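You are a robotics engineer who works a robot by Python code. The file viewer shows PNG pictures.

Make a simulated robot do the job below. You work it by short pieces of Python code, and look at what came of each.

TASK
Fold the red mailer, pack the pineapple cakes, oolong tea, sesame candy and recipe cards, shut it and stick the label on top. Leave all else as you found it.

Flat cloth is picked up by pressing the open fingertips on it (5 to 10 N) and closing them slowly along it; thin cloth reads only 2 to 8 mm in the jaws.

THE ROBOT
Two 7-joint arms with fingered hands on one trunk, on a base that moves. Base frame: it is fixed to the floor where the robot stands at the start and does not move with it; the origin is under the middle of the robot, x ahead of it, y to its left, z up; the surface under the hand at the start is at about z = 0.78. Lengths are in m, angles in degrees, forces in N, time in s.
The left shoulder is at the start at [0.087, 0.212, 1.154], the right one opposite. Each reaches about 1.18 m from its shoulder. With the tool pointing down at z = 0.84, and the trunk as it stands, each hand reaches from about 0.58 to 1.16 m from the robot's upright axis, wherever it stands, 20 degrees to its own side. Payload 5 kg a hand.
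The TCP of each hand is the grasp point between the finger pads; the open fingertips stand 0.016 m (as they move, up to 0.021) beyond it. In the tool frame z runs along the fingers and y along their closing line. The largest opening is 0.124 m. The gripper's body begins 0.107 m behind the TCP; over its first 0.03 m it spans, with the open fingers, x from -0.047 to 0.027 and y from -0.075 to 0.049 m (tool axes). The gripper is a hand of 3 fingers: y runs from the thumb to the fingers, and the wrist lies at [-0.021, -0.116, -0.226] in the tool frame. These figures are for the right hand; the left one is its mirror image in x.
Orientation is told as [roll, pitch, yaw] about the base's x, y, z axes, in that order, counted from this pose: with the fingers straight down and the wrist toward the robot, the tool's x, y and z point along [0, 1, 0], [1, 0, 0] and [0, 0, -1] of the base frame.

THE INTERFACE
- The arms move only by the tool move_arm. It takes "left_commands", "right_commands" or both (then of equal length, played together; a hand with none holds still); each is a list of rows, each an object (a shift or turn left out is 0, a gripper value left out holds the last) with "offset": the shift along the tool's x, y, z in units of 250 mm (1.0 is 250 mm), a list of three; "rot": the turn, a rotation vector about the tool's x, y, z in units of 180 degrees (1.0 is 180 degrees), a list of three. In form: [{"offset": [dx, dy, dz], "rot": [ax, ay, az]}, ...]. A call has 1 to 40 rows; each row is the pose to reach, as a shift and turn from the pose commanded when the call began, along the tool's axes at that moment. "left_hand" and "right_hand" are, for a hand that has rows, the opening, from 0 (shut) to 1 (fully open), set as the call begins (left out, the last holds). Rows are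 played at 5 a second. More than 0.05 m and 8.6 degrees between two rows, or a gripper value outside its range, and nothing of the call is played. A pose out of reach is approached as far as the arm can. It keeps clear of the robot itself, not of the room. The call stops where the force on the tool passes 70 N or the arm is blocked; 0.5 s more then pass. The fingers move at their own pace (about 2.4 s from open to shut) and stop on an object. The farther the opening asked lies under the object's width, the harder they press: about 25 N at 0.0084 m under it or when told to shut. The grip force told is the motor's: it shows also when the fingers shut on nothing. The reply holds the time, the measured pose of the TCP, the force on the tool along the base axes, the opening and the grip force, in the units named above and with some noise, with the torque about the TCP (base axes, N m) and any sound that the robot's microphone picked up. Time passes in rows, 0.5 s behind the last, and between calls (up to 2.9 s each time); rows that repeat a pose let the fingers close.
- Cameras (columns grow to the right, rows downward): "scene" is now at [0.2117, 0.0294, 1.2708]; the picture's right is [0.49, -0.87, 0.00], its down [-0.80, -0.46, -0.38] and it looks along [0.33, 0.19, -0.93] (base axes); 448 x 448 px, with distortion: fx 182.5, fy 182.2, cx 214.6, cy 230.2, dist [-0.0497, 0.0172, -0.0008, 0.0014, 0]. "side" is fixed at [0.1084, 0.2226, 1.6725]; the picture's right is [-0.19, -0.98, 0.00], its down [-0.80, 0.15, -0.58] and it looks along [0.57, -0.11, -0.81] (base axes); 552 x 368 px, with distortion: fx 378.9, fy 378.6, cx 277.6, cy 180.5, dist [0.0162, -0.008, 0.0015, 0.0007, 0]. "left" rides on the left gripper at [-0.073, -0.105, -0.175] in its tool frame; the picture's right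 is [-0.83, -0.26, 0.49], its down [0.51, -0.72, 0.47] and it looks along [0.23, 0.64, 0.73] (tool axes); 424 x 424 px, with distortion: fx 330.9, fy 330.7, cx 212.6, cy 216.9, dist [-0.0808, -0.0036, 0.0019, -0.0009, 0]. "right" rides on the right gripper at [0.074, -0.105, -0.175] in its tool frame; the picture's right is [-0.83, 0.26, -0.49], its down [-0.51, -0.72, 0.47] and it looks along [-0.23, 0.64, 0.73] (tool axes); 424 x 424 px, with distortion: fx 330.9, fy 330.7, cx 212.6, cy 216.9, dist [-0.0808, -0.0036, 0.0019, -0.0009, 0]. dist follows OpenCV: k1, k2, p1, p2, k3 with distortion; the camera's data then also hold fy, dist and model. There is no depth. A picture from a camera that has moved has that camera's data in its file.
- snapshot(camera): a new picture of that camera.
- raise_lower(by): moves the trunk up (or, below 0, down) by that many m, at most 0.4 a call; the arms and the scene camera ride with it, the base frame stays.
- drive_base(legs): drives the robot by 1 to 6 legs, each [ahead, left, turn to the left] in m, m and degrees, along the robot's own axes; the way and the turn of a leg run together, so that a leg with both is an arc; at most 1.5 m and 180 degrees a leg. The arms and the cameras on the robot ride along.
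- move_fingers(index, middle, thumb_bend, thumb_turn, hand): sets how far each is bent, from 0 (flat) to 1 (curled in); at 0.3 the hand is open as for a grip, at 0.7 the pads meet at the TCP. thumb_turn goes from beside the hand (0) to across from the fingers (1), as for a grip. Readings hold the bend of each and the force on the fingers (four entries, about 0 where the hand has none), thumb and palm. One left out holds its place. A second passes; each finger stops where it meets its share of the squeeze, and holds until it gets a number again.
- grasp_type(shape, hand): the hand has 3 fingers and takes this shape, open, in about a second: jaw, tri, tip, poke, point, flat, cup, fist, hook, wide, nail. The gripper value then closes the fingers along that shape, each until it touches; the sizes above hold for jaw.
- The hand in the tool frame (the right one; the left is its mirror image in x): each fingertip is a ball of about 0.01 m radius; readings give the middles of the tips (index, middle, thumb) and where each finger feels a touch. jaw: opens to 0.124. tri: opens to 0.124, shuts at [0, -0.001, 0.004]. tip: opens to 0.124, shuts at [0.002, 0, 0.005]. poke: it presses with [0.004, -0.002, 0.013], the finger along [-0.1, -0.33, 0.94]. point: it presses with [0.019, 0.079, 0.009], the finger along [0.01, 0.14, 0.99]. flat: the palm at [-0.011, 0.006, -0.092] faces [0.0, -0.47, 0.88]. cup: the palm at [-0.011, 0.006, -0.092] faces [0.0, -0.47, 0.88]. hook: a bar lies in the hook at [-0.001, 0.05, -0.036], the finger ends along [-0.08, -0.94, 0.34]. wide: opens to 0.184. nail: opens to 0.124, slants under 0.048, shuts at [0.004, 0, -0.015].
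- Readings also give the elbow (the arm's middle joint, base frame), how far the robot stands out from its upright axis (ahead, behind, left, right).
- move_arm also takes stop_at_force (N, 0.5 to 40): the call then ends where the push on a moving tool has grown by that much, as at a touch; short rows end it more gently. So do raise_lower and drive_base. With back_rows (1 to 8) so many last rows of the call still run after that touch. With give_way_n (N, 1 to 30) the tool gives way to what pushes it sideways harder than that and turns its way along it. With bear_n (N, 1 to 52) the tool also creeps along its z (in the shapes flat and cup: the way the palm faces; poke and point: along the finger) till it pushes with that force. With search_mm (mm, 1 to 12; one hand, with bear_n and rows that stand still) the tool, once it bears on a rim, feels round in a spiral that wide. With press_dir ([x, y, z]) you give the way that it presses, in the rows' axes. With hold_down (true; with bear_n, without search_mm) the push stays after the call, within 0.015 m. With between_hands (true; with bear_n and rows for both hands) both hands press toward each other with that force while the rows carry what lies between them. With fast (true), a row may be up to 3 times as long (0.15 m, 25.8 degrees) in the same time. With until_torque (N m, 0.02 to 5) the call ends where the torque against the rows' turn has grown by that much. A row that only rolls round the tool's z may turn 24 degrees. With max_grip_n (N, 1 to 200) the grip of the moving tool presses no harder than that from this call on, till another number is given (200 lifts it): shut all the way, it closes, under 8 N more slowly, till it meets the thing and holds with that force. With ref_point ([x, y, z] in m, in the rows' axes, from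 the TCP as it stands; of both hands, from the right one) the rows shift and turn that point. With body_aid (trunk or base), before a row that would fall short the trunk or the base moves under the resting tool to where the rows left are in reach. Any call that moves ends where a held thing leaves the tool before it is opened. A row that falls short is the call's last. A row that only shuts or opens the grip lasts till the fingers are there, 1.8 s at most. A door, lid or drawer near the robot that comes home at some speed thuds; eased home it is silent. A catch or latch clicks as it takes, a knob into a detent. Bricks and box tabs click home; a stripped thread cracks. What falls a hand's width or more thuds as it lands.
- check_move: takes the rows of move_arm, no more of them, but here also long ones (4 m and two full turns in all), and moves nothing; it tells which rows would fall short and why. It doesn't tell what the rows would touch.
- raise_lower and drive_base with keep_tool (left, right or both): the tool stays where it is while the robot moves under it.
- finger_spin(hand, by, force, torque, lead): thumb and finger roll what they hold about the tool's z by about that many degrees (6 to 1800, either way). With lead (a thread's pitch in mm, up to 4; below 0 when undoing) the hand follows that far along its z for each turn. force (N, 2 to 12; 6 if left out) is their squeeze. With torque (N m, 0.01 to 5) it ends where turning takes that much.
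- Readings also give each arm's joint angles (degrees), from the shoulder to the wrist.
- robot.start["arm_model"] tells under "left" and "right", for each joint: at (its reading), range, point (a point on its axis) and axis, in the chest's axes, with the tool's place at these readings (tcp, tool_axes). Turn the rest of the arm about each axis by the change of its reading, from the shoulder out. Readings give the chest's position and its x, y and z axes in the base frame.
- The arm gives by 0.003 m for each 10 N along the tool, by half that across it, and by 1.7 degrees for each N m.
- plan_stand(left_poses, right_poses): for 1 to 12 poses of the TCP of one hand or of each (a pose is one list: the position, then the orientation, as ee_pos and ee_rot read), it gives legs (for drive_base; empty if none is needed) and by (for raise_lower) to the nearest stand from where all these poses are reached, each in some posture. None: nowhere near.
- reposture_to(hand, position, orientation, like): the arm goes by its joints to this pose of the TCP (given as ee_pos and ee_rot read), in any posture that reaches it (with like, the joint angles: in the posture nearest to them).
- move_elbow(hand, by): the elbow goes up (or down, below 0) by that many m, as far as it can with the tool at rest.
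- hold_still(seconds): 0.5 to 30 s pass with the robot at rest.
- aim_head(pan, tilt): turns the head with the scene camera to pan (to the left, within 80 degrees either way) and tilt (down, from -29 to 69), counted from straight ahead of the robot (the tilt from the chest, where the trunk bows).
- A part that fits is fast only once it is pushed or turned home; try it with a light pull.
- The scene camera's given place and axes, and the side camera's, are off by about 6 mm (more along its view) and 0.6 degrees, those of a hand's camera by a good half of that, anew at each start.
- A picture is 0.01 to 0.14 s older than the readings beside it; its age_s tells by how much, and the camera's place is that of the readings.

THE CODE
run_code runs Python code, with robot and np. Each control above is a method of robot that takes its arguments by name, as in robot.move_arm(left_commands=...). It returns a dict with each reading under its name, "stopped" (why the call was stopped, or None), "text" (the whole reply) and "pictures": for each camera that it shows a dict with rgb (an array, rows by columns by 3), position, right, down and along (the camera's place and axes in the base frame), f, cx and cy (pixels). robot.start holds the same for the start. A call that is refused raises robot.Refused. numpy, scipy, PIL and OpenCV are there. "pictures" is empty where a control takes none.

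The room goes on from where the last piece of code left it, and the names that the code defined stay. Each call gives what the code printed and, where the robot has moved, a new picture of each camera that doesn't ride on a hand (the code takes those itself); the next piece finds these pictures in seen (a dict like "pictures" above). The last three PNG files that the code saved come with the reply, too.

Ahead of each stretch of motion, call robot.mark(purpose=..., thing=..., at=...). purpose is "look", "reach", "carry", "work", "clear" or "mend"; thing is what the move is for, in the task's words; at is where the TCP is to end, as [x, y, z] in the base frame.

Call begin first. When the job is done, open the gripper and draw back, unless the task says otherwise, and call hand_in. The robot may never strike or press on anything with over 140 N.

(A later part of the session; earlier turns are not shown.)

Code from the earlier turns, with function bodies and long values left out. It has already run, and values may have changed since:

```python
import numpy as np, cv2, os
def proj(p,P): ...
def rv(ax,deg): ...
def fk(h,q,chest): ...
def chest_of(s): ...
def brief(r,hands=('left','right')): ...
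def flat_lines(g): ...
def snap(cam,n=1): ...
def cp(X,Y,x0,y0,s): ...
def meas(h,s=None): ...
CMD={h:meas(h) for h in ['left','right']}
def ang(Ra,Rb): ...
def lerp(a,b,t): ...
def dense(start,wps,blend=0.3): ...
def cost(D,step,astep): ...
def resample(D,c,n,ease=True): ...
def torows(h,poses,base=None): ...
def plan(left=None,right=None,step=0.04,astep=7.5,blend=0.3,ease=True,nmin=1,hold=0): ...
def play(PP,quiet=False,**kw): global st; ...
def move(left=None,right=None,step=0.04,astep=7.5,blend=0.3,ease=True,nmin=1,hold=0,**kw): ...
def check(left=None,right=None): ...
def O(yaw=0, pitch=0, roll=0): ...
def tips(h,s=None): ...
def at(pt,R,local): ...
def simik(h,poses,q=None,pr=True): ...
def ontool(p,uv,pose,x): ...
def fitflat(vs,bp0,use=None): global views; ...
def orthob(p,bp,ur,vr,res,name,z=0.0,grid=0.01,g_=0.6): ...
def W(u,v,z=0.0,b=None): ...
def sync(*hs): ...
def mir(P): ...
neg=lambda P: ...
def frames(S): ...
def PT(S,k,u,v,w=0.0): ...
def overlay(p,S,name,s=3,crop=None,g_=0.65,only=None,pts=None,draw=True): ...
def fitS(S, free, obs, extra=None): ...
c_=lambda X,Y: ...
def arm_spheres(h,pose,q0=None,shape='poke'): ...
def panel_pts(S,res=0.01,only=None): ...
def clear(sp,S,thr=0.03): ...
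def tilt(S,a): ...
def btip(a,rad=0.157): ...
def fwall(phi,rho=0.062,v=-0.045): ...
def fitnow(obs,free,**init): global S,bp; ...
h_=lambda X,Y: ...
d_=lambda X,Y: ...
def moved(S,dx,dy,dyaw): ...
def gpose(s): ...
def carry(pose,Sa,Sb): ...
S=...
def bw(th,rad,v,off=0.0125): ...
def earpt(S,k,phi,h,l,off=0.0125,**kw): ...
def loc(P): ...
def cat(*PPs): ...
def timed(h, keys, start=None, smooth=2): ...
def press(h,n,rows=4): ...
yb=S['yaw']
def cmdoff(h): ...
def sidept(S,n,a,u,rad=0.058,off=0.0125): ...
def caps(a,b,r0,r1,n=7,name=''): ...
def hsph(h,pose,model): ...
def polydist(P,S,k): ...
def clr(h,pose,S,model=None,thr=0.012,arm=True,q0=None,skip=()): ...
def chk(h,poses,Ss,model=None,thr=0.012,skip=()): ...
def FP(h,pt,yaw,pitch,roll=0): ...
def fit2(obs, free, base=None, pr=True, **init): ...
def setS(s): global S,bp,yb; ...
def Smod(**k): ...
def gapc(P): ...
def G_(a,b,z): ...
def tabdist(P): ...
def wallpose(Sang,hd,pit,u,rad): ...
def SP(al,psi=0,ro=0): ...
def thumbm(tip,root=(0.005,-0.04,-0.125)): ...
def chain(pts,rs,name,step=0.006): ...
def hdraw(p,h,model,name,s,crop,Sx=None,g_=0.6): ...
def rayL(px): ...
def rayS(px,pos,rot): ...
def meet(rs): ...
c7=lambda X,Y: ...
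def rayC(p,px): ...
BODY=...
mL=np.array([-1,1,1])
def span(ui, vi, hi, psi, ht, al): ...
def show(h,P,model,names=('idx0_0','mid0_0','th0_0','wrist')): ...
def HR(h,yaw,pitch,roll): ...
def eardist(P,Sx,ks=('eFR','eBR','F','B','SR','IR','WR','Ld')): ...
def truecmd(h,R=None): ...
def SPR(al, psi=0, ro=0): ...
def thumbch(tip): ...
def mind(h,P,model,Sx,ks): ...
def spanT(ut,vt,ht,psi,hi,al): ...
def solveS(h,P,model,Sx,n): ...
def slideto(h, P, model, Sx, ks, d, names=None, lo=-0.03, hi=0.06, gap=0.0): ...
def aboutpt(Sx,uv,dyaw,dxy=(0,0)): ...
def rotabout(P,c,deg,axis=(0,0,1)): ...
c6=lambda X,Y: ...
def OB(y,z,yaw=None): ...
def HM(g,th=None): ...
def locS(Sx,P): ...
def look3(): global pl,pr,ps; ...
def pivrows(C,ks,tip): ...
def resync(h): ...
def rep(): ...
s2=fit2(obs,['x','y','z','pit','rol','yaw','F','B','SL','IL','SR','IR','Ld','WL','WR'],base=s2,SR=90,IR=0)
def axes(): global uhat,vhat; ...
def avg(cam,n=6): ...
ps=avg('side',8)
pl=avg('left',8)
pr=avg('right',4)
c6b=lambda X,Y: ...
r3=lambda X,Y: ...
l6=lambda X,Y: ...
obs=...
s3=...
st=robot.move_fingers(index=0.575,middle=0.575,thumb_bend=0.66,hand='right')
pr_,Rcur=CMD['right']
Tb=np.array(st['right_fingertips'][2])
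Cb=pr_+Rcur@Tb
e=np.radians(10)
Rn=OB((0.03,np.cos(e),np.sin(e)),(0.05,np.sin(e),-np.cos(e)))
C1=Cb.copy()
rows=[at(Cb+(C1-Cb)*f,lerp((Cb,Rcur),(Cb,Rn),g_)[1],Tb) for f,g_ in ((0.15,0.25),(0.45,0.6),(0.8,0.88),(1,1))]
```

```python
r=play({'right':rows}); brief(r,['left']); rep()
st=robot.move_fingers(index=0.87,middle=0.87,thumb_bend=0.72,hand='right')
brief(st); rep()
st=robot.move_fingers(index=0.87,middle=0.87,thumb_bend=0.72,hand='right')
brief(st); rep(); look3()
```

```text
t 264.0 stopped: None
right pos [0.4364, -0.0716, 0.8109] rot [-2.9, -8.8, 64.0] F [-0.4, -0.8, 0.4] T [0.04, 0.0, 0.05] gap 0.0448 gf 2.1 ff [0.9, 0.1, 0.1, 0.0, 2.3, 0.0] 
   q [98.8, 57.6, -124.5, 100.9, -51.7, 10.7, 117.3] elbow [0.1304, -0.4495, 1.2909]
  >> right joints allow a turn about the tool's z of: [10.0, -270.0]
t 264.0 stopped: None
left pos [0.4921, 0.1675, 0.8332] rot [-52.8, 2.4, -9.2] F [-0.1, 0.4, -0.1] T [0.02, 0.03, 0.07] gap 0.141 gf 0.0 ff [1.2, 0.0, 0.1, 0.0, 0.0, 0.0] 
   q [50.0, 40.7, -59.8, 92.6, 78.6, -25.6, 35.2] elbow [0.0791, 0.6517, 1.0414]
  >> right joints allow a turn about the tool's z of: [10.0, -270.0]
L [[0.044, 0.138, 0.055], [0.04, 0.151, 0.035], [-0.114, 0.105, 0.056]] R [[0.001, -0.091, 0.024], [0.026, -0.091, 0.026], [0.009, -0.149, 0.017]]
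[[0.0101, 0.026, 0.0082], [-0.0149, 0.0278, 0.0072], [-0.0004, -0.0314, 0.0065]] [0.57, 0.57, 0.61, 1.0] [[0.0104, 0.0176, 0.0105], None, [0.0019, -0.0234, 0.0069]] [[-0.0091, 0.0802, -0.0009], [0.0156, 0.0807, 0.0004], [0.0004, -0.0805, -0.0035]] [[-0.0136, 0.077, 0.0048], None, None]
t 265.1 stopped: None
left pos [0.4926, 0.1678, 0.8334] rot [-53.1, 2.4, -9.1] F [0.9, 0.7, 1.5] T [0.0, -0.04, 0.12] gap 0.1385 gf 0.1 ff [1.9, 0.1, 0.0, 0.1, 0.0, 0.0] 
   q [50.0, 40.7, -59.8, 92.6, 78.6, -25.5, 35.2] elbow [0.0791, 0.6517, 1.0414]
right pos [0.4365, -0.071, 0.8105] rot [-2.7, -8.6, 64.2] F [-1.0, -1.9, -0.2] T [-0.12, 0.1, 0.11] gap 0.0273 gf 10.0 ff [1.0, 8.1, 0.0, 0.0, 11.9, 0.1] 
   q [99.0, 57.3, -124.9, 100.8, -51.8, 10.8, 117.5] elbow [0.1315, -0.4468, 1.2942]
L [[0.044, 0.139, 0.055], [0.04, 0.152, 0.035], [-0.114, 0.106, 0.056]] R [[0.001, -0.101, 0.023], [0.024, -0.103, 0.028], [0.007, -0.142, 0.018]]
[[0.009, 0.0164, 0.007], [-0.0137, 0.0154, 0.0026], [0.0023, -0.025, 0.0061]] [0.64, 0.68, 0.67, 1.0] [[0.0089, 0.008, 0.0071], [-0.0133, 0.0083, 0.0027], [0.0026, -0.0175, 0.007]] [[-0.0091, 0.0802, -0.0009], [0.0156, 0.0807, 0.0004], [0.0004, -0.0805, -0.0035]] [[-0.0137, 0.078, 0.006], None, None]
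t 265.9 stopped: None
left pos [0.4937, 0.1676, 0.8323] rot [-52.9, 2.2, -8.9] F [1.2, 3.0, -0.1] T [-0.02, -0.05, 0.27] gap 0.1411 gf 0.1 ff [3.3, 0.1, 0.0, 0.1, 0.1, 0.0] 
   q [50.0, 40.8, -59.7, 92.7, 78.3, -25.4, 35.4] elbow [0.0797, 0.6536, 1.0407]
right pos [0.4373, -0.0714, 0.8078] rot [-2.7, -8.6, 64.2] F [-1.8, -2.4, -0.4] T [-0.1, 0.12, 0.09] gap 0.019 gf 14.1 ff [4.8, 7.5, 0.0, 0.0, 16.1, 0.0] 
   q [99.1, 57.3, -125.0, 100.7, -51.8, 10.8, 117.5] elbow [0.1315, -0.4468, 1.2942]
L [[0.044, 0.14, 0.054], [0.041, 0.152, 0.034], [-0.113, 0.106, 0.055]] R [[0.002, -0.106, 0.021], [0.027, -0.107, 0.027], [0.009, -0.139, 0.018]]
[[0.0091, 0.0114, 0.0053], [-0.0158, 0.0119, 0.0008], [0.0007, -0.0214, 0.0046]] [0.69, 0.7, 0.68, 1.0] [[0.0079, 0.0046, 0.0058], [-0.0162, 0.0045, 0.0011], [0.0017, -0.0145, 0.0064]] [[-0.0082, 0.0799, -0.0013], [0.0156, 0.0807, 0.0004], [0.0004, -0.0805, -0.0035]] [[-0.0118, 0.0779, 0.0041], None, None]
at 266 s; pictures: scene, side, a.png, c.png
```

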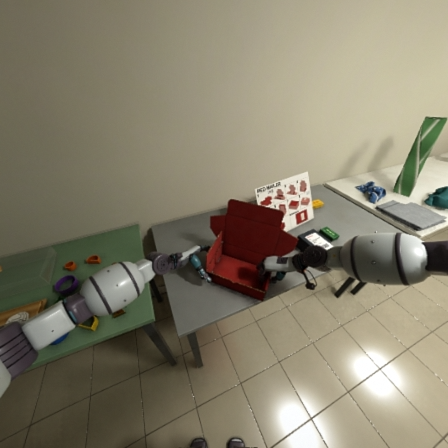

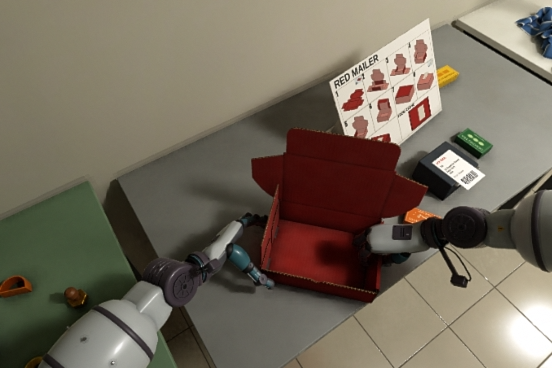

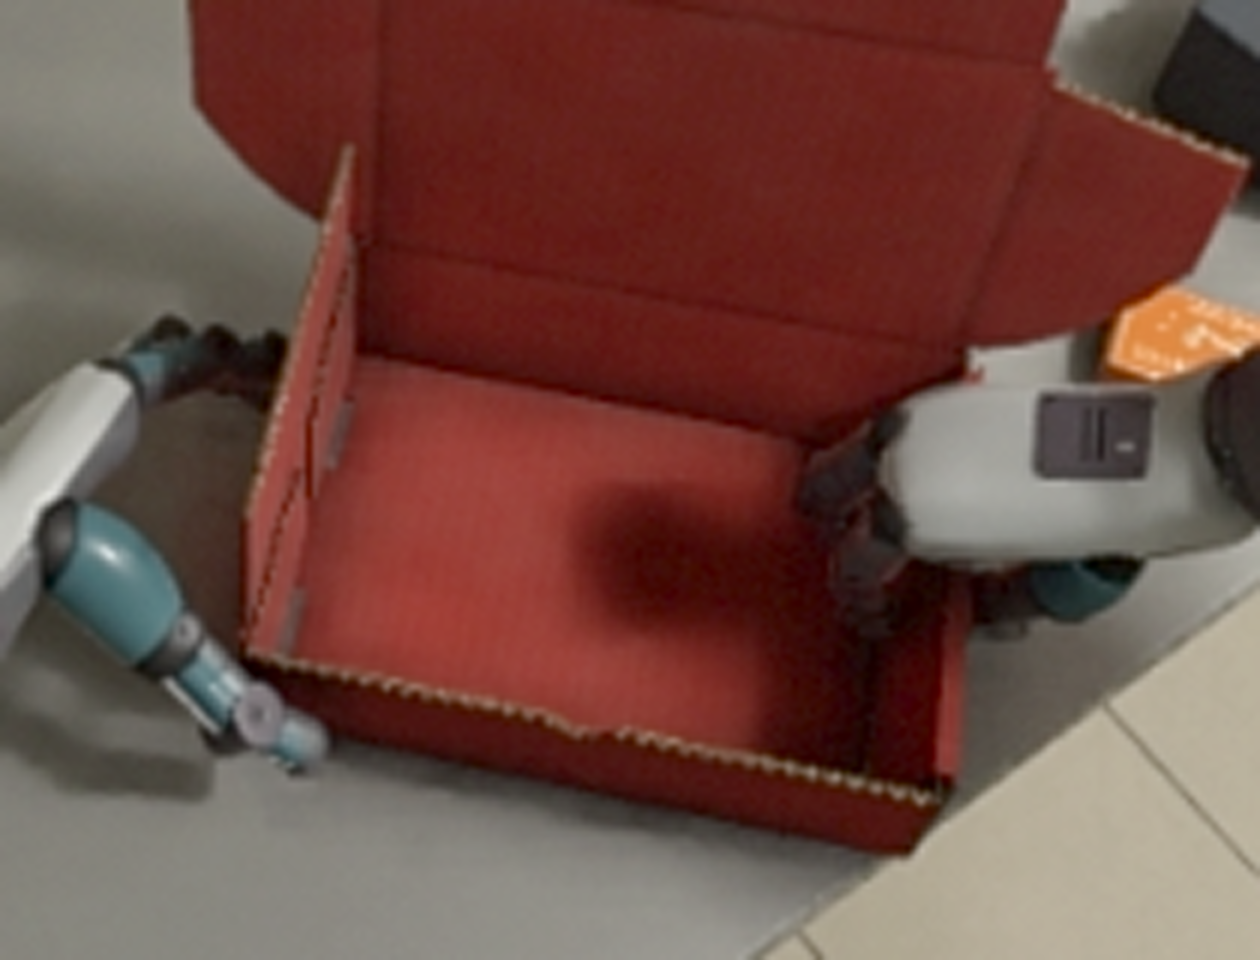

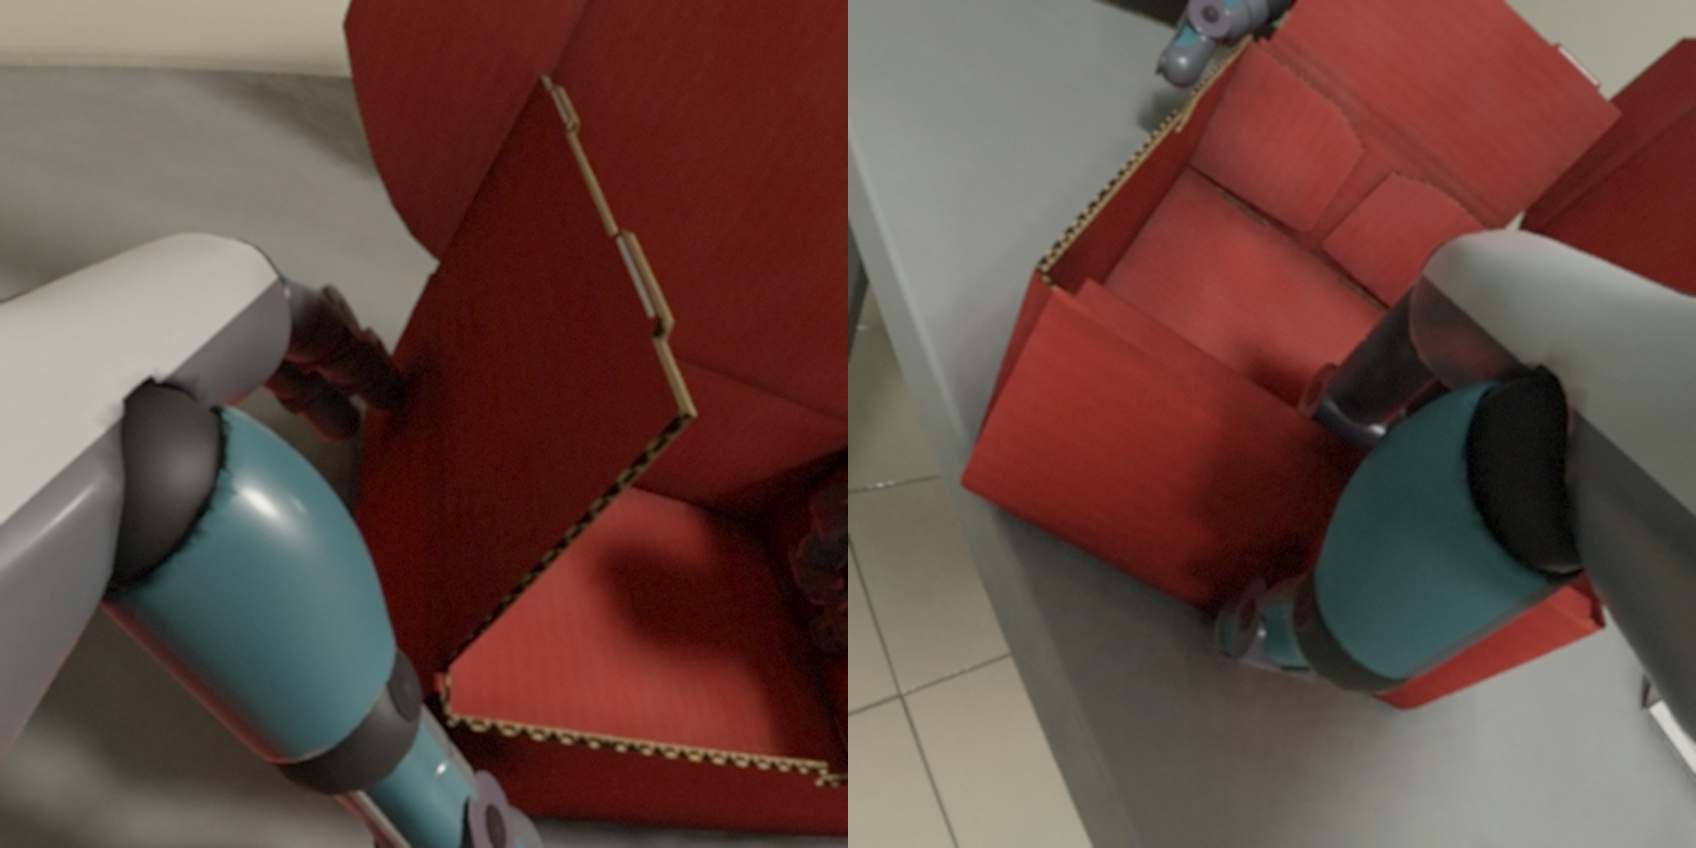

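```python
st=robot.move_fingers(index=0.9,middle=0.9,thumb_bend=0.76,hand='right')
brief(st); rep()
if 'click' not in st['text']:
    st=robot.move_fingers(index=0.9,middle=0.9,thumb_bend=0.76,hand='right')
    brief(st); rep()
look3()
```

```text
t 267.2 stopped: None
left pos [0.4951, 0.1692, 0.8338] rot [-52.8, 2.3, -8.4] F [3.7, 4.6, 1.3] T [-0.06, -0.06, 0.45] gap 0.1405 gf 0.0 ff [6.3, 0.1, 0.0, 0.0, 0.0, 0.0] 
   q [49.9, 40.9, -59.6, 92.7, 77.6, -25.2, 36.3] elbow [0.0756, 0.6522, 1.041]
right pos [0.4373, -0.0719, 0.8079] rot [-2.7, -8.5, 64.3] F [-3.5, -5.5, 0.0] T [-0.09, 0.09, 0.12] gap 0.0106 gf 17.9 ff [4.9, 10.0, 0.0, 0.1, 21.1, 0.1] 
   q [99.0, 57.3, -124.9, 100.7, -51.8, 10.9, 117.4] elbow [0.1315, -0.4468, 1.2942]
L [[0.046, 0.142, 0.055], [0.041, 0.155, 0.035], [-0.112, 0.107, 0.056]] R [[0.0, -0.11, 0.023], [0.027, -0.111, 0.028], [0.009, -0.135, 0.02]]
[[0.0107, 0.0079, 0.0036], [-0.016, 0.0089, -0.0003], [0.001, -0.0169, 0.0033]] [0.71, 0.72, 0.67, 1.0] [[0.0096, -0.0002, 0.0037], [-0.0157, 0.0024, -0.0017], [0.0019, -0.0086, 0.005]] [[-0.0085, 0.0811, -0.0009], [0.0156, 0.0807, 0.0004], [0.0004, -0.0805, -0.0035]] [[-0.0128, 0.0797, 0.0045], None, None]
t 268.1 stopped: None
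left pos [0.4952, 0.1693, 0.834] rot [-53.0, 2.1, -8.5] F [4.0, 4.7, 1.5] T [-0.03, -0.09, 0.5] gap 0.1405 gf 0.0 ff [6.5, 0.0, 0.0, 0.0, 0.0, 0.1] 
   q [49.8, 40.9, -59.6, 92.8, 77.5, -25.1, 36.3] elbow [0.0785, 0.6544, 1.0405]
right pos [0.4372, -0.0722, 0.8076] rot [-2.6, -8.2, 64.2] F [-3.1, -5.0, 0.7] T [-0.18, 0.13, 0.1] gap 0.0105 gf 20.1 ff [5.9, 10.6, 0.1, 0.0, 22.8, 0.1] 
   q [99.1, 57.3, -125.1, 100.7, -51.8, 10.9, 117.6] elbow [0.1315, -0.4468, 1.2942]
L [[0.044, 0.142, 0.056], [0.042, 0.155, 0.036], [-0.112, 0.107, 0.056]] R [[0.002, -0.111, 0.023], [0.023, -0.112, 0.028], [0.008, -0.135, 0.019]]
[[0.0092, 0.0074, 0.003], [-0.0126, 0.008, -0.0015], [0.0021, -0.0168, 0.0035]] [0.71, 0.72, 0.68, 1.0] [[0.0094, -0.0004, 0.0015], [-0.0134, 0.0013, -0.0028], [0.0021, -0.0097, 0.0065]] [[-0.0085, 0.0788, -0.0005], [0.0156, 0.0807, 0.0004], [0.0004, -0.0805, -0.0035]] [[-0.0134, 0.0774, 0.0056], None, None]
at 268 s; pictures: scene, side, a.png, c.png
```

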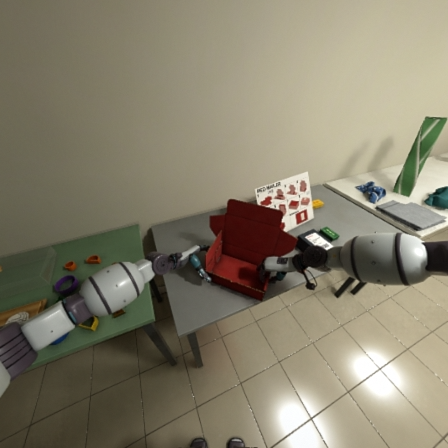

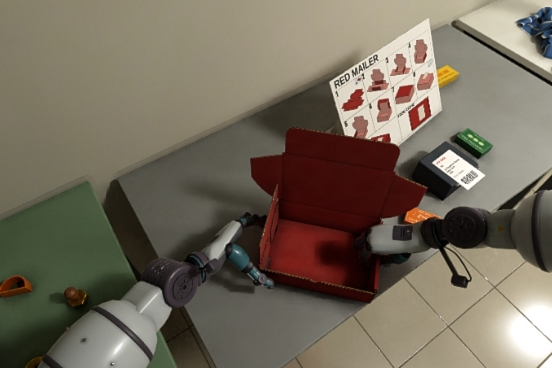

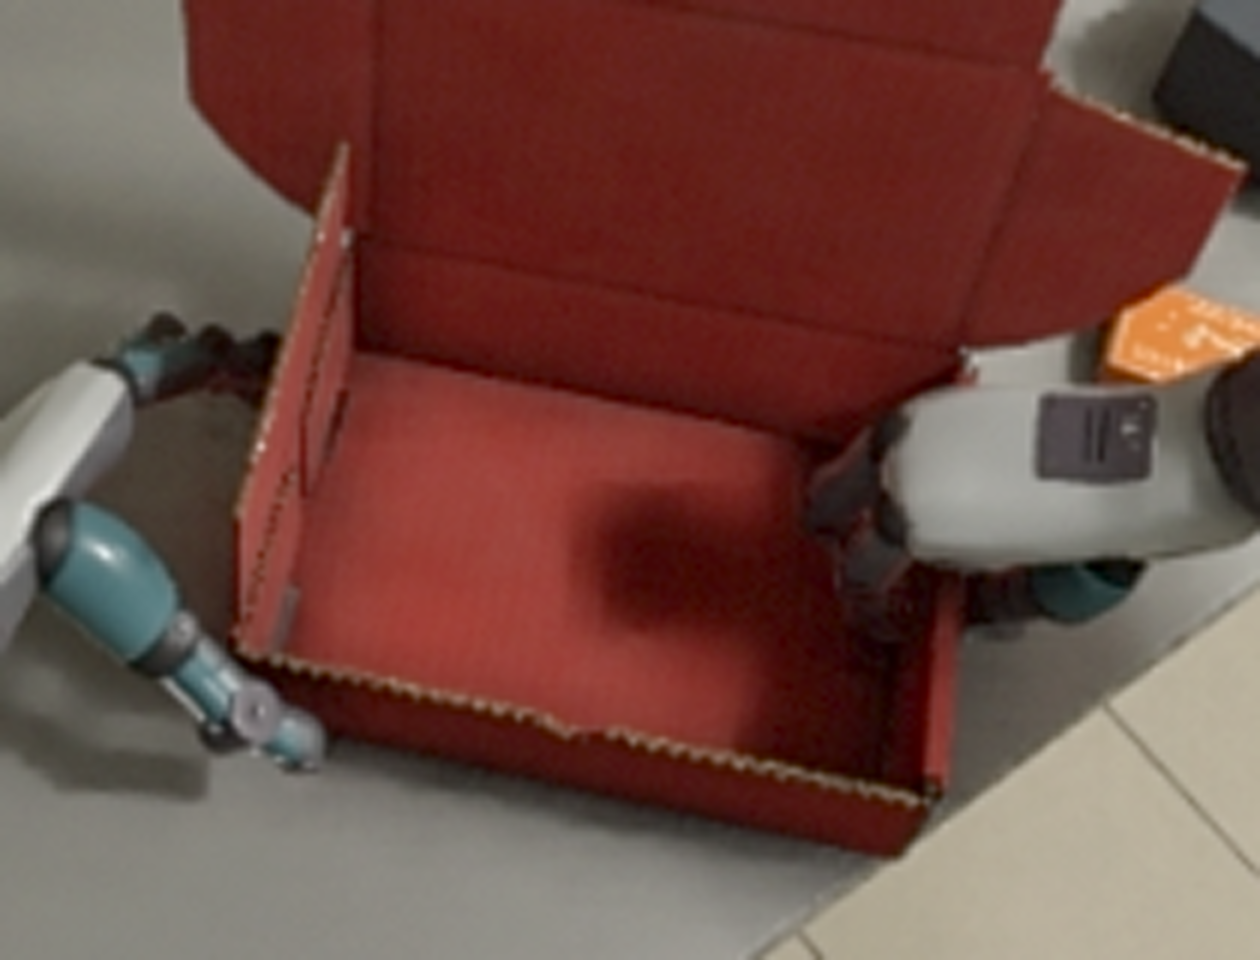

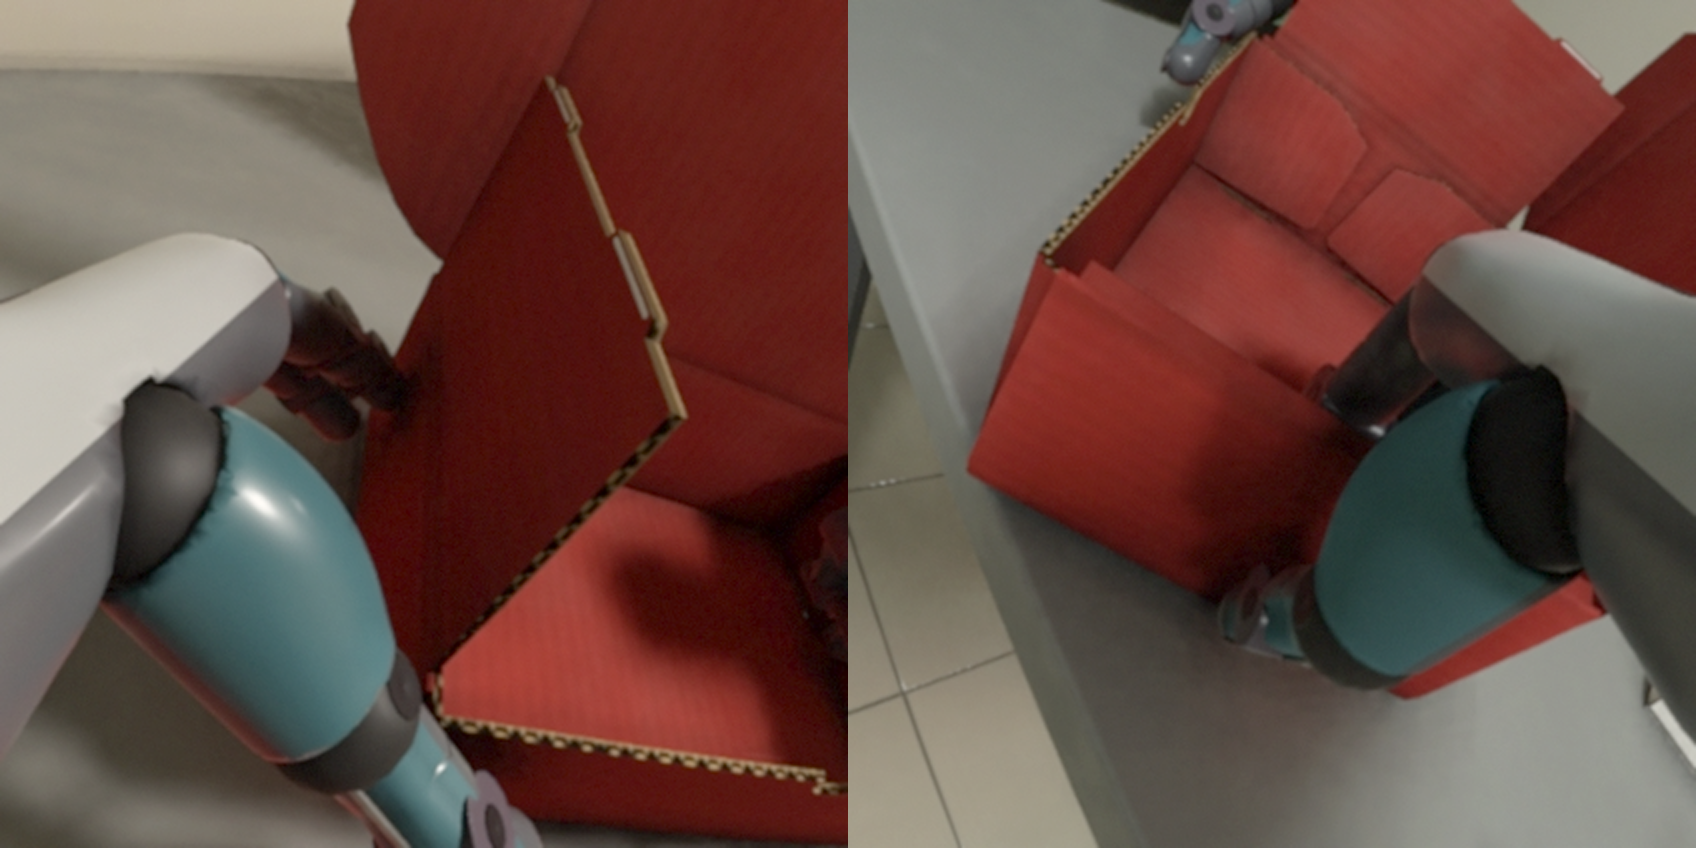

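```python
ps=avg('side',8); pl=avg('left',8); pr=avg('right',4)
overlay(ps,S,'a.png',6,(220,150,430,320),g_=0.5,draw=False)
overlay(pr,S,'b.png',12,(70,100,170,170),g_=0.7,draw=False)
overlay(pr,S,'c.png',3,(0,0,424,424),g_=0.7,draw=False)
```

```text
at 268 s; pictures: a.png, b.png, c.png
```

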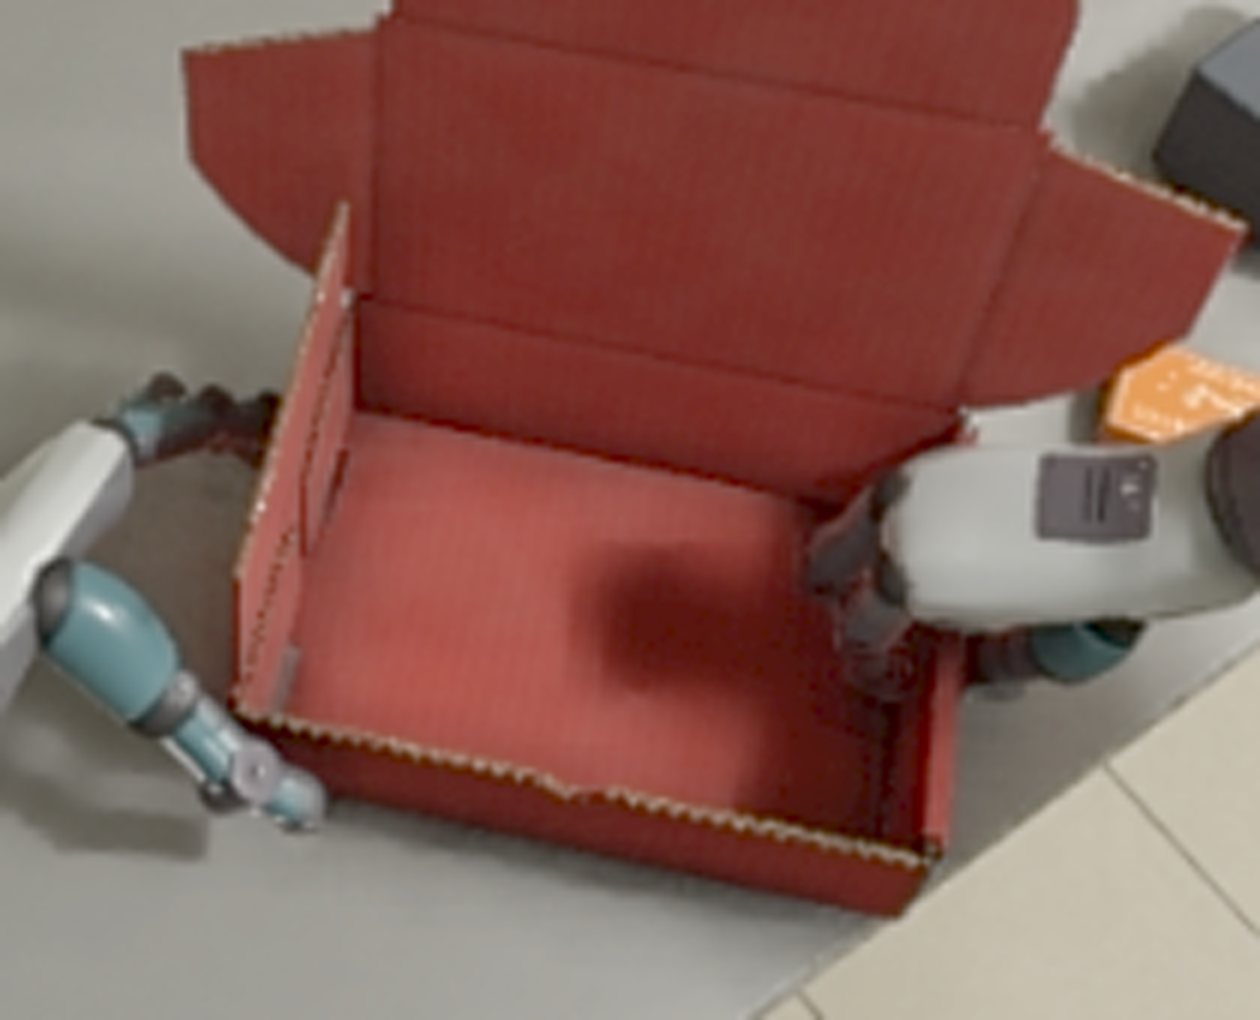

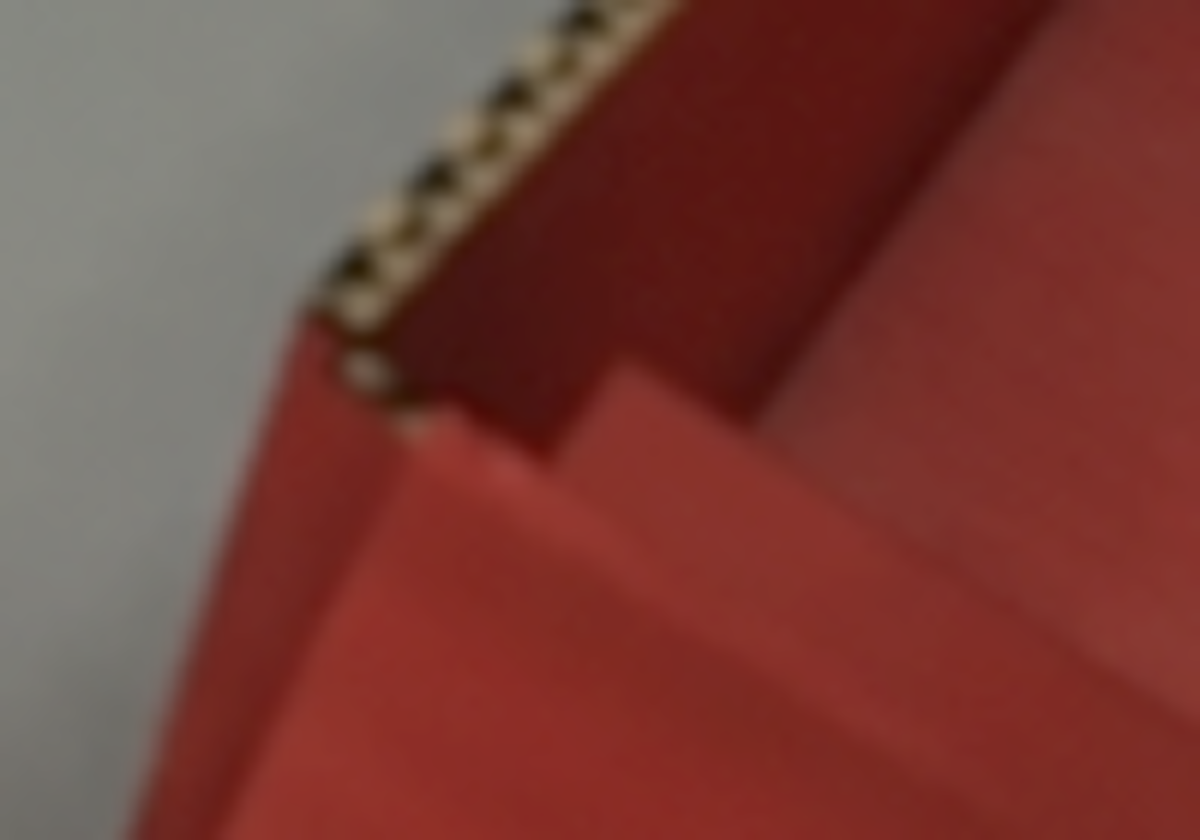

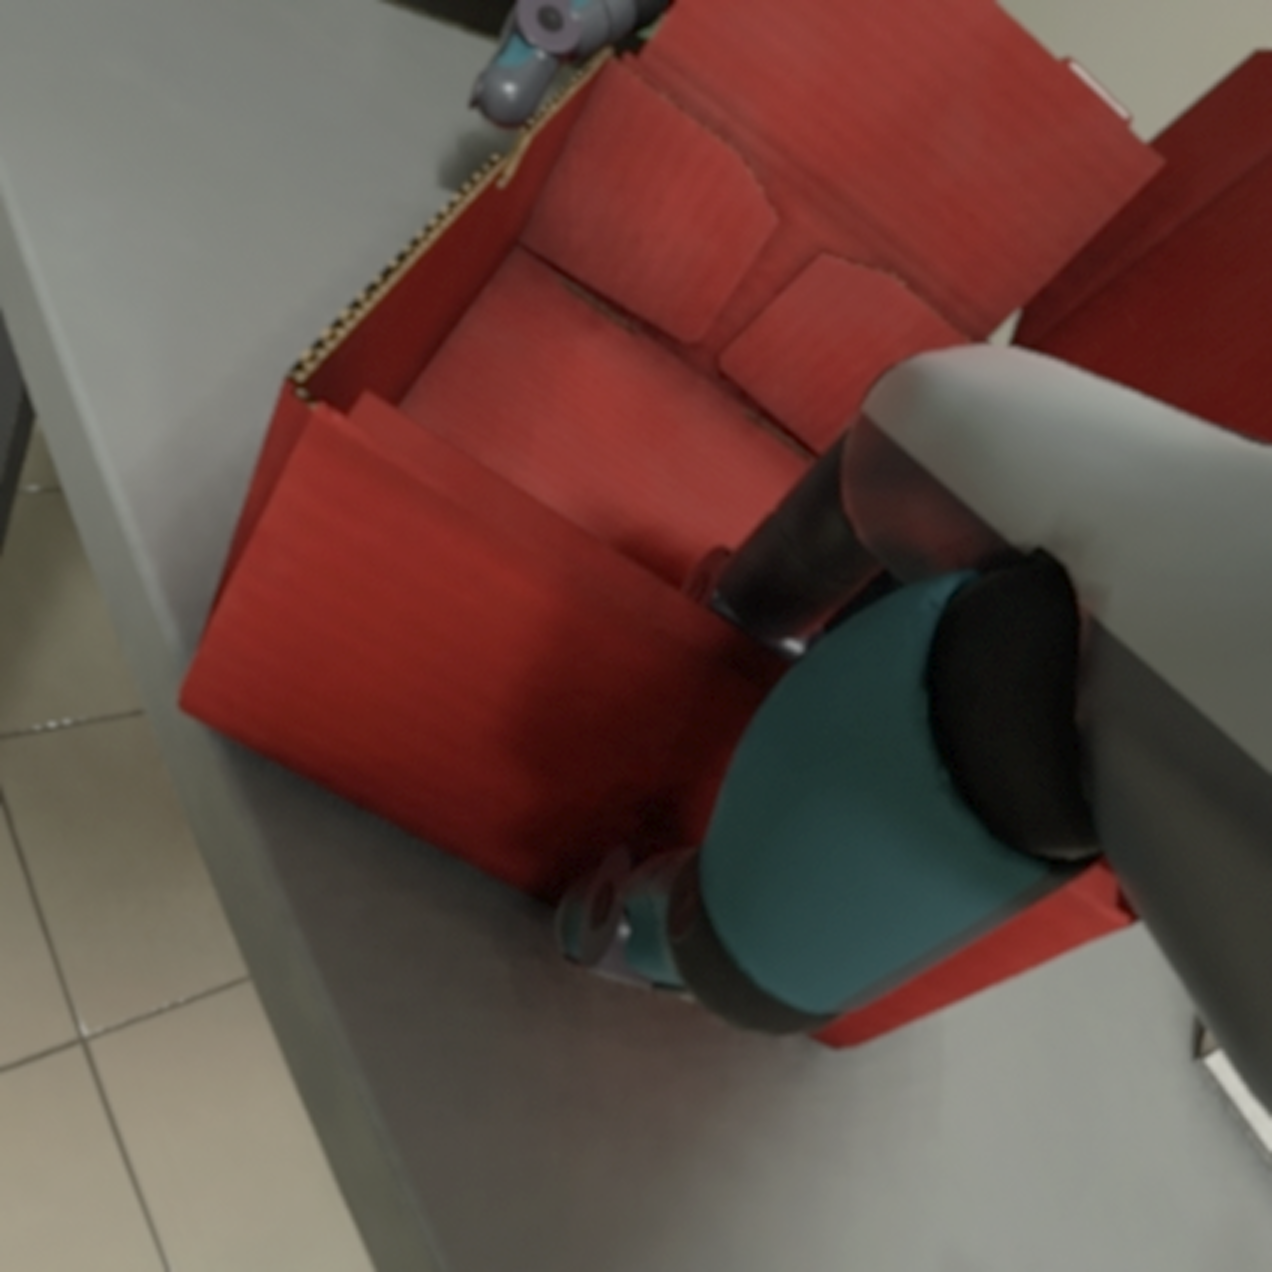

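```python
r12=lambda X,Y: cp(X,Y,70,100,12)
obs=[(ps,c6b(182,52),'WL',0.305,0.1935),(ps,c6b(245,713),'F',-0.1696,0.1273),(ps,c6b(930,862),'F',-0.1696,-0.1273),(ps,c6b(902,917),'base',-0.0866,-0.1302),
(ps,c6b(354,408),'base',0.0866,0.1302),(ps,c6b(345,203),'IL',0.081,0.3015),(ps,c6b(1050,133),'Ld',0.339,-0.1195),(ps,c6b(1245,228),'WR',0.305,-0.1935),(ps,c6b(355,293),'B',0.1696,0.1273),(ps,c6b(963,412),'B',0.1696,-0.1273),
(ps,c6b(977,432),'SR',0.0875,-0.2145),(ps,c6b(946,842),'SR',-0.0875,-0.2145),
(pr,r3(180,706),'SR',-0.0875,-0.1302),(pr,r3(838,1049),'SR',0.0875,-0.1302),(pr,r12(445,410),'SR',-0.0875,-0.2145),(pr,r3(1135,918),'SR',0.0875,-0.2145),(pr,r12(340,310),'F',-0.1696,-0.1273),(pr,r3(1165,160),'IL',0.081,0.3015),(pr,r3(517,240),'base',-0.0866,0.127),
(pl,h_(549,77),'IL',0.081,0.3015),(pl,h_(682,415),'IL',-0.081,0.3015),(pl,h_(440,718),'F',-0.1696,0.1273),(pl,h_(438,272),'SL',0.0875,0.2145),(pr,r12(622,352),'TR',-0.084,-0.2225)]
s3=fit2(obs,['x','y','z','pit','rol','yaw','F','B','SL','IL','SR','TR','Ld','WL','WR'],base=s3,TR=75)
for T_ in (50,60,70,80,90,106):
    s_=dict(s3,TR=T_); print(T_,np.round((proj(pr,PT(s_,'TR',-0.084,-0.2225,-0.00125))-proj(pr,PT(s_,'SR',-0.0875,-0.2145,-0.0005)))*12))
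s3['IR']=182-s3['TR']
print(locS(s3,tips('left')),locS(s3,tips('right')))
setS(dict(s3,pit=0,rol=0,z=0.7825)); axes()
print((rv([0,0,1],-yb)@meas('left')[1]).round(2))
q=np.array(st['left_joint angles']); pp,RR,pts,axs=fk('left',q,chest_of(st)); print((axs@rv([0,0,1],yb)).round(2),loc(pts))
```

```text
{'x': 0.4779, 'y': 0.0435, 'z': 0.7827, 'pit': -0.9685, 'rol': -0.6805, 'yaw': -24.6102, 'F': 85.2626, 'B': 83.6038, 'SL': 89.002, 'IL': 3.6208, 'SR': 88.8865, 'TR': 84.2685, 'Ld': 1.6651, 'WL': 2.7522, 'WR': -1.9285} res [0.4, 0.1, -1.0, -0.2, -0.0, 0.7, -0.7, 0.7, -1.1, -0.0, -0.0, -0.1, 0.3, 0.0, -0.3, 0.0, 0.1, 0.1, 1.3, -0.0, 0.8, -0.4, -0.2, 1.6, -0.5, -1.7, 0.6, -0.6, 0.7, 0.7, -2.5, 0.0, 0.6, -0.6, -1.6, 2.4, -2.2, 4.5, 1.6, -1.7, -0.4, 0.4, 2.4, 0.1, 0.3, -0.9, 0.4, 0.2]
50 [[ 207. -139.]]
60 [[ 206. -131.]]
70 [[ 202. -118.]]
80 [[ 194. -101.]]
90 [[184. -79.]]
106 [[162. -38.]]
[[ 0.0415  0.1383  0.0565]
 [ 0.0385  0.1521  0.0368]
 [-0.1138  0.1015  0.0592]] [[ 0.0027 -0.1144  0.0212]
 [ 0.0243 -0.1151  0.0263]
 [ 0.0092 -0.1384  0.0172]]
[[-0.2   0.96  0.2 ]
 [ 0.57  0.28 -0.77]
 [-0.8  -0.04 -0.6 ]]
[[ 0.42 -0.91  0.  ]
 [ 0.74  0.35  0.57]
 [-0.11 -0.78  0.62]
 [-0.31 -0.57 -0.77]
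 [-0.94  0.32  0.14]
 [-0.22 -0.87  0.45]
 [-0.74  0.45  0.5 ]] [[-0.671 -0.051  0.561]
 [-0.706  0.025  0.561]
 [-0.69   0.137  0.473]
 [-0.617  0.387  0.259]
 [-0.479  0.37   0.216]
 [-0.197  0.275  0.173]
 [-0.157  0.25   0.146]]
at 268 s; pictures: none, as the robot has not moved
```

```python
PK=np.array([0.005,0.0013,0.0036]); PKd=np.array([-0.1,-0.33,0.94])
POKE=chain([tuple(PK),(0.009,0.015,-0.028),(0.017,0.043,-0.087)],[0.01,0.0115,0.014],'idx')+chain([(-0.016,0.043,-0.087),(-0.016,0.035,-0.035),(-0.016,0.005,-0.035),(-0.016,-0.005,-0.06)],[0.014,0.013,0.011,0.01],'mid')+chain([(0.012,-0.033,-0.114),(0.005,-0.052,-0.07),(0,-0.035,-0.04)],[0.018,0.016,0.011],'th')+BODY
def OD(h,d,yh):
    # orientation with the poke finger along d (box frame) and y_t toward yh
    d=np.array(d,float); d/=np.linalg.norm(d); yh=np.array(yh,float); yh-=d*(d@yh); yh/=np.linalg.norm(yh)
    m=mL if h=='left' else np.ones(3)
    dl=PKd*m/np.linalg.norm(PKd); yl=np.array([0,1.0,0]); yl-=dl*(dl@yl); yl/=np.linalg.norm(yl)
    return rv([0,0,1],yb)@np.column_stack([d,yh,np.cross(d,yh)])@np.column_stack([dl,yl,np.cross(dl,yl)]).T
def hh(PL,ml,PR,mr):
    a=hsph('left',PL,ml); b=hsph('right',PR,mr)
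    A=np.array([c for n,c,r in a]); B=np.array([c for n,c,r in b]); D=np.linalg.norm(A[:,None]-B[None],axis=2)-np.array([r for n,c,r in a])[:,None]-np.array([r for n,c,r in b])[None]
    i,j=np.unravel_index(D.argmin(),D.shape); return round(float(D[i,j]),3),a[i][0],b[j][0]
Sx=Smod(SL=50,eFL=68,eBL=68)
for d,yh in [((0.2,-0.35,-0.9),(0.7,-0.7,0)),((0.15,-0.3,-0.94),(0.85,-0.5,0)),((0.1,-0.4,-0.9),(0.5,-0.85,0)),((0.25,-0.4,-0.88),(1,-0.2,0))]:
    R_=OD('left',d,yh); P=at(W(-0.055,-0.119,0.096),R_,PK*mL)
    print((rv([0,0,1],-yb)@R_).round(2).T.tolist())
    chk('left',[P],Sx,POKE,thr=0.03); print(hh(P,POKE,meas('right'),HM(0.01)))
```

```text
[[0.74, 0.64, -0.19], [0.58, -0.47, 0.67], [0.34, -0.61, -0.72]]
0 [ 0.382 -0.037  0.879] [ 46  28 -61  99 101 -22 -51]  {'F': ('th1_5', 0.008), 'eFR': ('idx0_0', 0.0066), 'SR': ('idx0_0', 0.0061), 'TR': ('idx0_0', 0.0006), 'IR': ('idx0_0', 0.0006)}
(0.005, 'mid0_8', 'palm')
[[0.54, 0.8, -0.27], [0.76, -0.32, 0.57], [0.37, -0.52, -0.77]]
0 [ 0.381 -0.036  0.879] [ 48  30 -67 106  40 -18  19]  {'F': ('th1_5', 0.0127), 'eFR': ('idx0_0', 0.0066), 'SR': ('idx0_0', 0.0061), 'TR': ('idx0_0', 0.0006), 'IR': ('idx0_0', 0.0006)}
(0.004, 'mid0_8', 'palm')
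[[0.88, 0.43, -0.2], [0.45, -0.59, 0.67], [0.17, -0.68, -0.71]]
0 [ 0.383 -0.038  0.879] [ 45  21 -51  89 109 -46 -64]  {'F': ('th1_2', 0.0115), 'eFR': ('idx0_0', 0.0066), 'SR': ('idx0_0', 0.0061), 'TR': ('idx0_0', 0.0006), 'IR': ('idx0_0', 0.0006)}
(-0.0, 'mid0_8', 'palm')
[[0.24, 0.87, -0.44], [0.82, 0.07, 0.58], [0.53, -0.5, -0.69]]
0 [ 0.379 -0.036  0.878] [ 27  21 -49 110   6 -24  44]  {'F': ('th1_5', 0.0118), 'eFR': ('idx0_0', 0.0066), 'SR': ('idx0_0', 0.0061), 'TR': ('idx0_0', 0.0006), 'IR': ('idx0_0', 0.0006)}
(0.012, 'mid0_8', 'idx2_8')
at 268 s; pictures: none, as the robot has not moved
```

```python
for d,yh in [((0.33,-0.33,-0.88),(0.5,-0.85,0)),((0.33,-0.3,-0.9),(0.2,-1,0)),((0.35,-0.35,-0.87),(0.75,-0.65,0)),((0.3,-0.25,-0.92),(0.35,-0.9,0))]:
    R_=OD('left',d,yh); P=at(W(-0.068,-0.119,0.096),R_,PK*mL)
    print((rv([0,0,1],-yb)@R_).round(2).T.tolist())
    chk('left',[P],Sx,POKE,thr=0.02,skip=('eFR','SR','TR','IR')); print(hh(P,POKE,meas('right'),HM(0.01)))
Rp=OD('left',(0.33,-0.33,-0.88),(0.5,-0.85,0))
resync('left'); pL,RL=CMD['left']; print(loc(pL),ang(RL,Rp))
LW=HM(0.141)
# exit: out to the left and front, then up
ex=[(W(-0.03,0.15,0.062),RL),(W(-0.11,0.17,0.08),lerp((pL,RL),(pL,Rp),0.1)[1]),(W(-0.18,0.15,0.11),lerp((pL,RL),(pL,Rp),0.3)[1]),(W(-0.185,0.07,0.14),lerp((pL,RL),(pL,Rp),0.55)[1]),(W(-0.14,-0.04,0.15),lerp((pL,RL),(pL,Rp),0.85)[1])]
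for sl in (75,62,48):
    print(sl); chk('left',ex,Smod(SL=sl,IL=2,eFL=max(68,sl),eBL=max(68,sl)),LW,thr=0.012)
```

```text
[[0.9, 0.44, 0.06], [0.27, -0.64, 0.72], [0.35, -0.63, -0.7]]
0 [ 0.371 -0.033  0.88 ] [ 41  22 -49  94 108 -43 -78]  {'F': ('th1_5', 0.0063)}
(0.023, 'mid0_8', 'palm')
[[0.97, 0.12, 0.2], [-0.03, -0.78, 0.62], [0.24, -0.61, -0.76]]
0 [ 0.372 -0.035  0.881] [ 48  19 -51  87 108 -61 -88]  {'F': ('idx0_0', 0.0175)}
(0.025, 'mid1_5', 'palm')
[[0.71, 0.7, -0.11], [0.52, -0.41, 0.75], [0.48, -0.59, -0.65]]
0 [ 0.37  -0.031  0.879] [ 65  34 -92 102  64  12  -5]  {'F': ('th1_5', 0.0052)}
(0.024, 'mid0_8', 'palm')
[[0.95, 0.3, 0.12], [0.16, -0.77, 0.62], [0.28, -0.57, -0.78]]
0 [ 0.372 -0.034  0.881] [ 47  22 -54  93 105 -49 -77]  {'F': ('th1_5', 0.0158)}
(0.022, 'mid0_8', 'palm')
[[-0.038  0.119  0.05 ]] 88.43483037541368
75
0 [0.513 0.192 0.844] [ 51  42 -59  91  84 -26  31]  {'SL': ('th1_1', -0.0003), 'TL': ('th1_2', 0.0016), 'F': ('th0_1', 0.0022), 'eFL': ('th0_1', 0.0022), 'IL': ('th1_3', 0.0015)}
1 [0.449 0.244 0.862] [ 45  51 -55 100  96 -23  12]  {'TL': ('idx0_0', 0.0107), 'IL': ('idx0_0', 0.0098)}
2 [0.377 0.255 0.892] [ 33  55 -44 108 111 -25 -19]  {'IL': ('mid0_2', 0.0042)}
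3 [0.339 0.184 0.922] [ 30  49 -41 113 111 -29 -38]  {}
4 [0.334 0.065 0.932] [ 36  35 -45 110 106 -38 -59]  {}
62
0 [0.513 0.192 0.844] [ 51  42 -59  91  84 -26  31]  {'eBL': ('idx0_0', 0.0056), 'SL': ('idx0_0', -0.0107), 'TL': ('idx0_2', -0.0063), 'IL': ('th3_0', -0.0109), 'F': ('th0_1', 0.0022), 'eFL': ('th0_1', 0.0022)}
1 [0.449 0.244 0.862] [ 45  51 -55 100  96 -23  12]  {'SL': ('idx0_0', 0.0062), 'TL': ('idx0_0', -0.0017), 'IL': ('idx0_1', -0.0104)}
2 [0.377 0.255 0.892] [ 33  55 -44 108 111 -25 -19]  {}
3 [0.339 0.184 0.922] [ 30  49 -41 113 111 -29 -38]  {}
4 [0.334 0.065 0.932] [ 36  35 -45 110 106 -38 -59]  {}
48
0 [0.513 0.192 0.844] [ 51  42 -59  91  84 -26  31]  {'eBL': ('idx0_0', 0.0056), 'SL': ('mid0_0', -0.0051), 'TL': ('mid1_0', -0.0006), 'IL': ('palm', -0.0151), 'F': ('th0_1', 0.0022), 'eFL': ('th0_1', 0.0022)}
1 [0.449 0.244 0.862] [ 45  51 -55 100  96 -23  12]  {'IL': ('mid0_1', -0.0112), 'SL': ('mid0_0', -0.0013), 'TL': ('mid0_0', -0.0085)}
2 [0.377 0.255 0.892] [ 33  55 -44 108 111 -25 -19]  {}
3 [0.339 0.184 0.922] [ 30  49 -41 113 111 -29 -38]  {}
4 [0.334 0.065 0.932] [ 36  35 -45 110 106 -38 -59]  {}
at 268 s; pictures: scene, side
```

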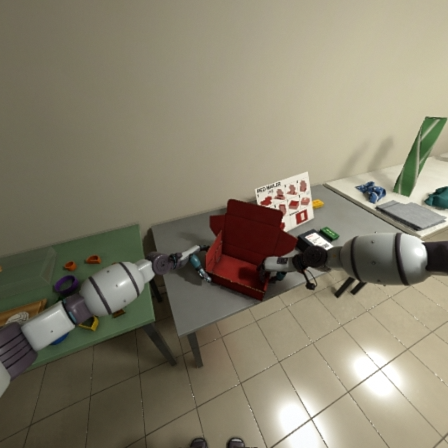

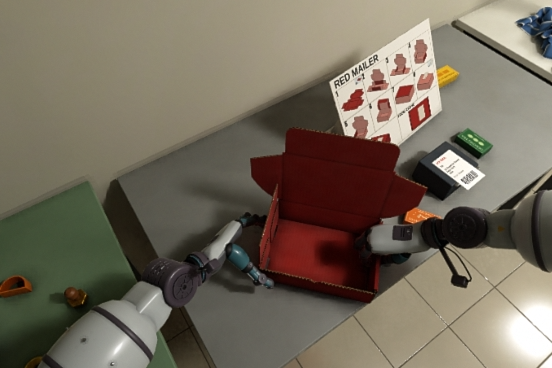

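```python
Rp=OD('left',(0.3,-0.28,-0.91),(0.35,-0.9,0))
Lr=lambda f: lerp((pL,RL),(pL,Rp),f)[1]
Phov=at(W(-0.085,-0.10,0.135),Rp,PK*mL)
keys=[(2,(W(-0.04,0.165,0.052),RL)),(4,(W(-0.075,0.215,0.062),Lr(0.04))),(7,(W(-0.175,0.205,0.095),Lr(0.25))),(10,(W(-0.19,0.09,0.135),Lr(0.53))),(13,(W(-0.13,-0.04,0.145),Lr(0.82))),(16,Phov)]
rows=timed('left',keys,smooth=1)
chk('left',rows,Smod(SL=48,IL=2),HM(0.1),thr=0.015)
print([hh(P,HM(0.03),meas('right'),HM(0.01)) for P in rows[-4:]])
check(left=rows)
```

```text
Traceback (most recent call last):
  File "code154", line 5, in <module>
    rows=timed('left',keys,smooth=1)
  File "code50", line 11, in timed
    assert mx<0.05 and ma<8.6,(h,mx,ma)
           ^^^^^^^^^^^^^^^^^^
AssertionError: ('left', np.float64(0.04784233364802438), np.float64(9.309189692017947))
at 268 s; pictures: none, as the robot has not moved
```

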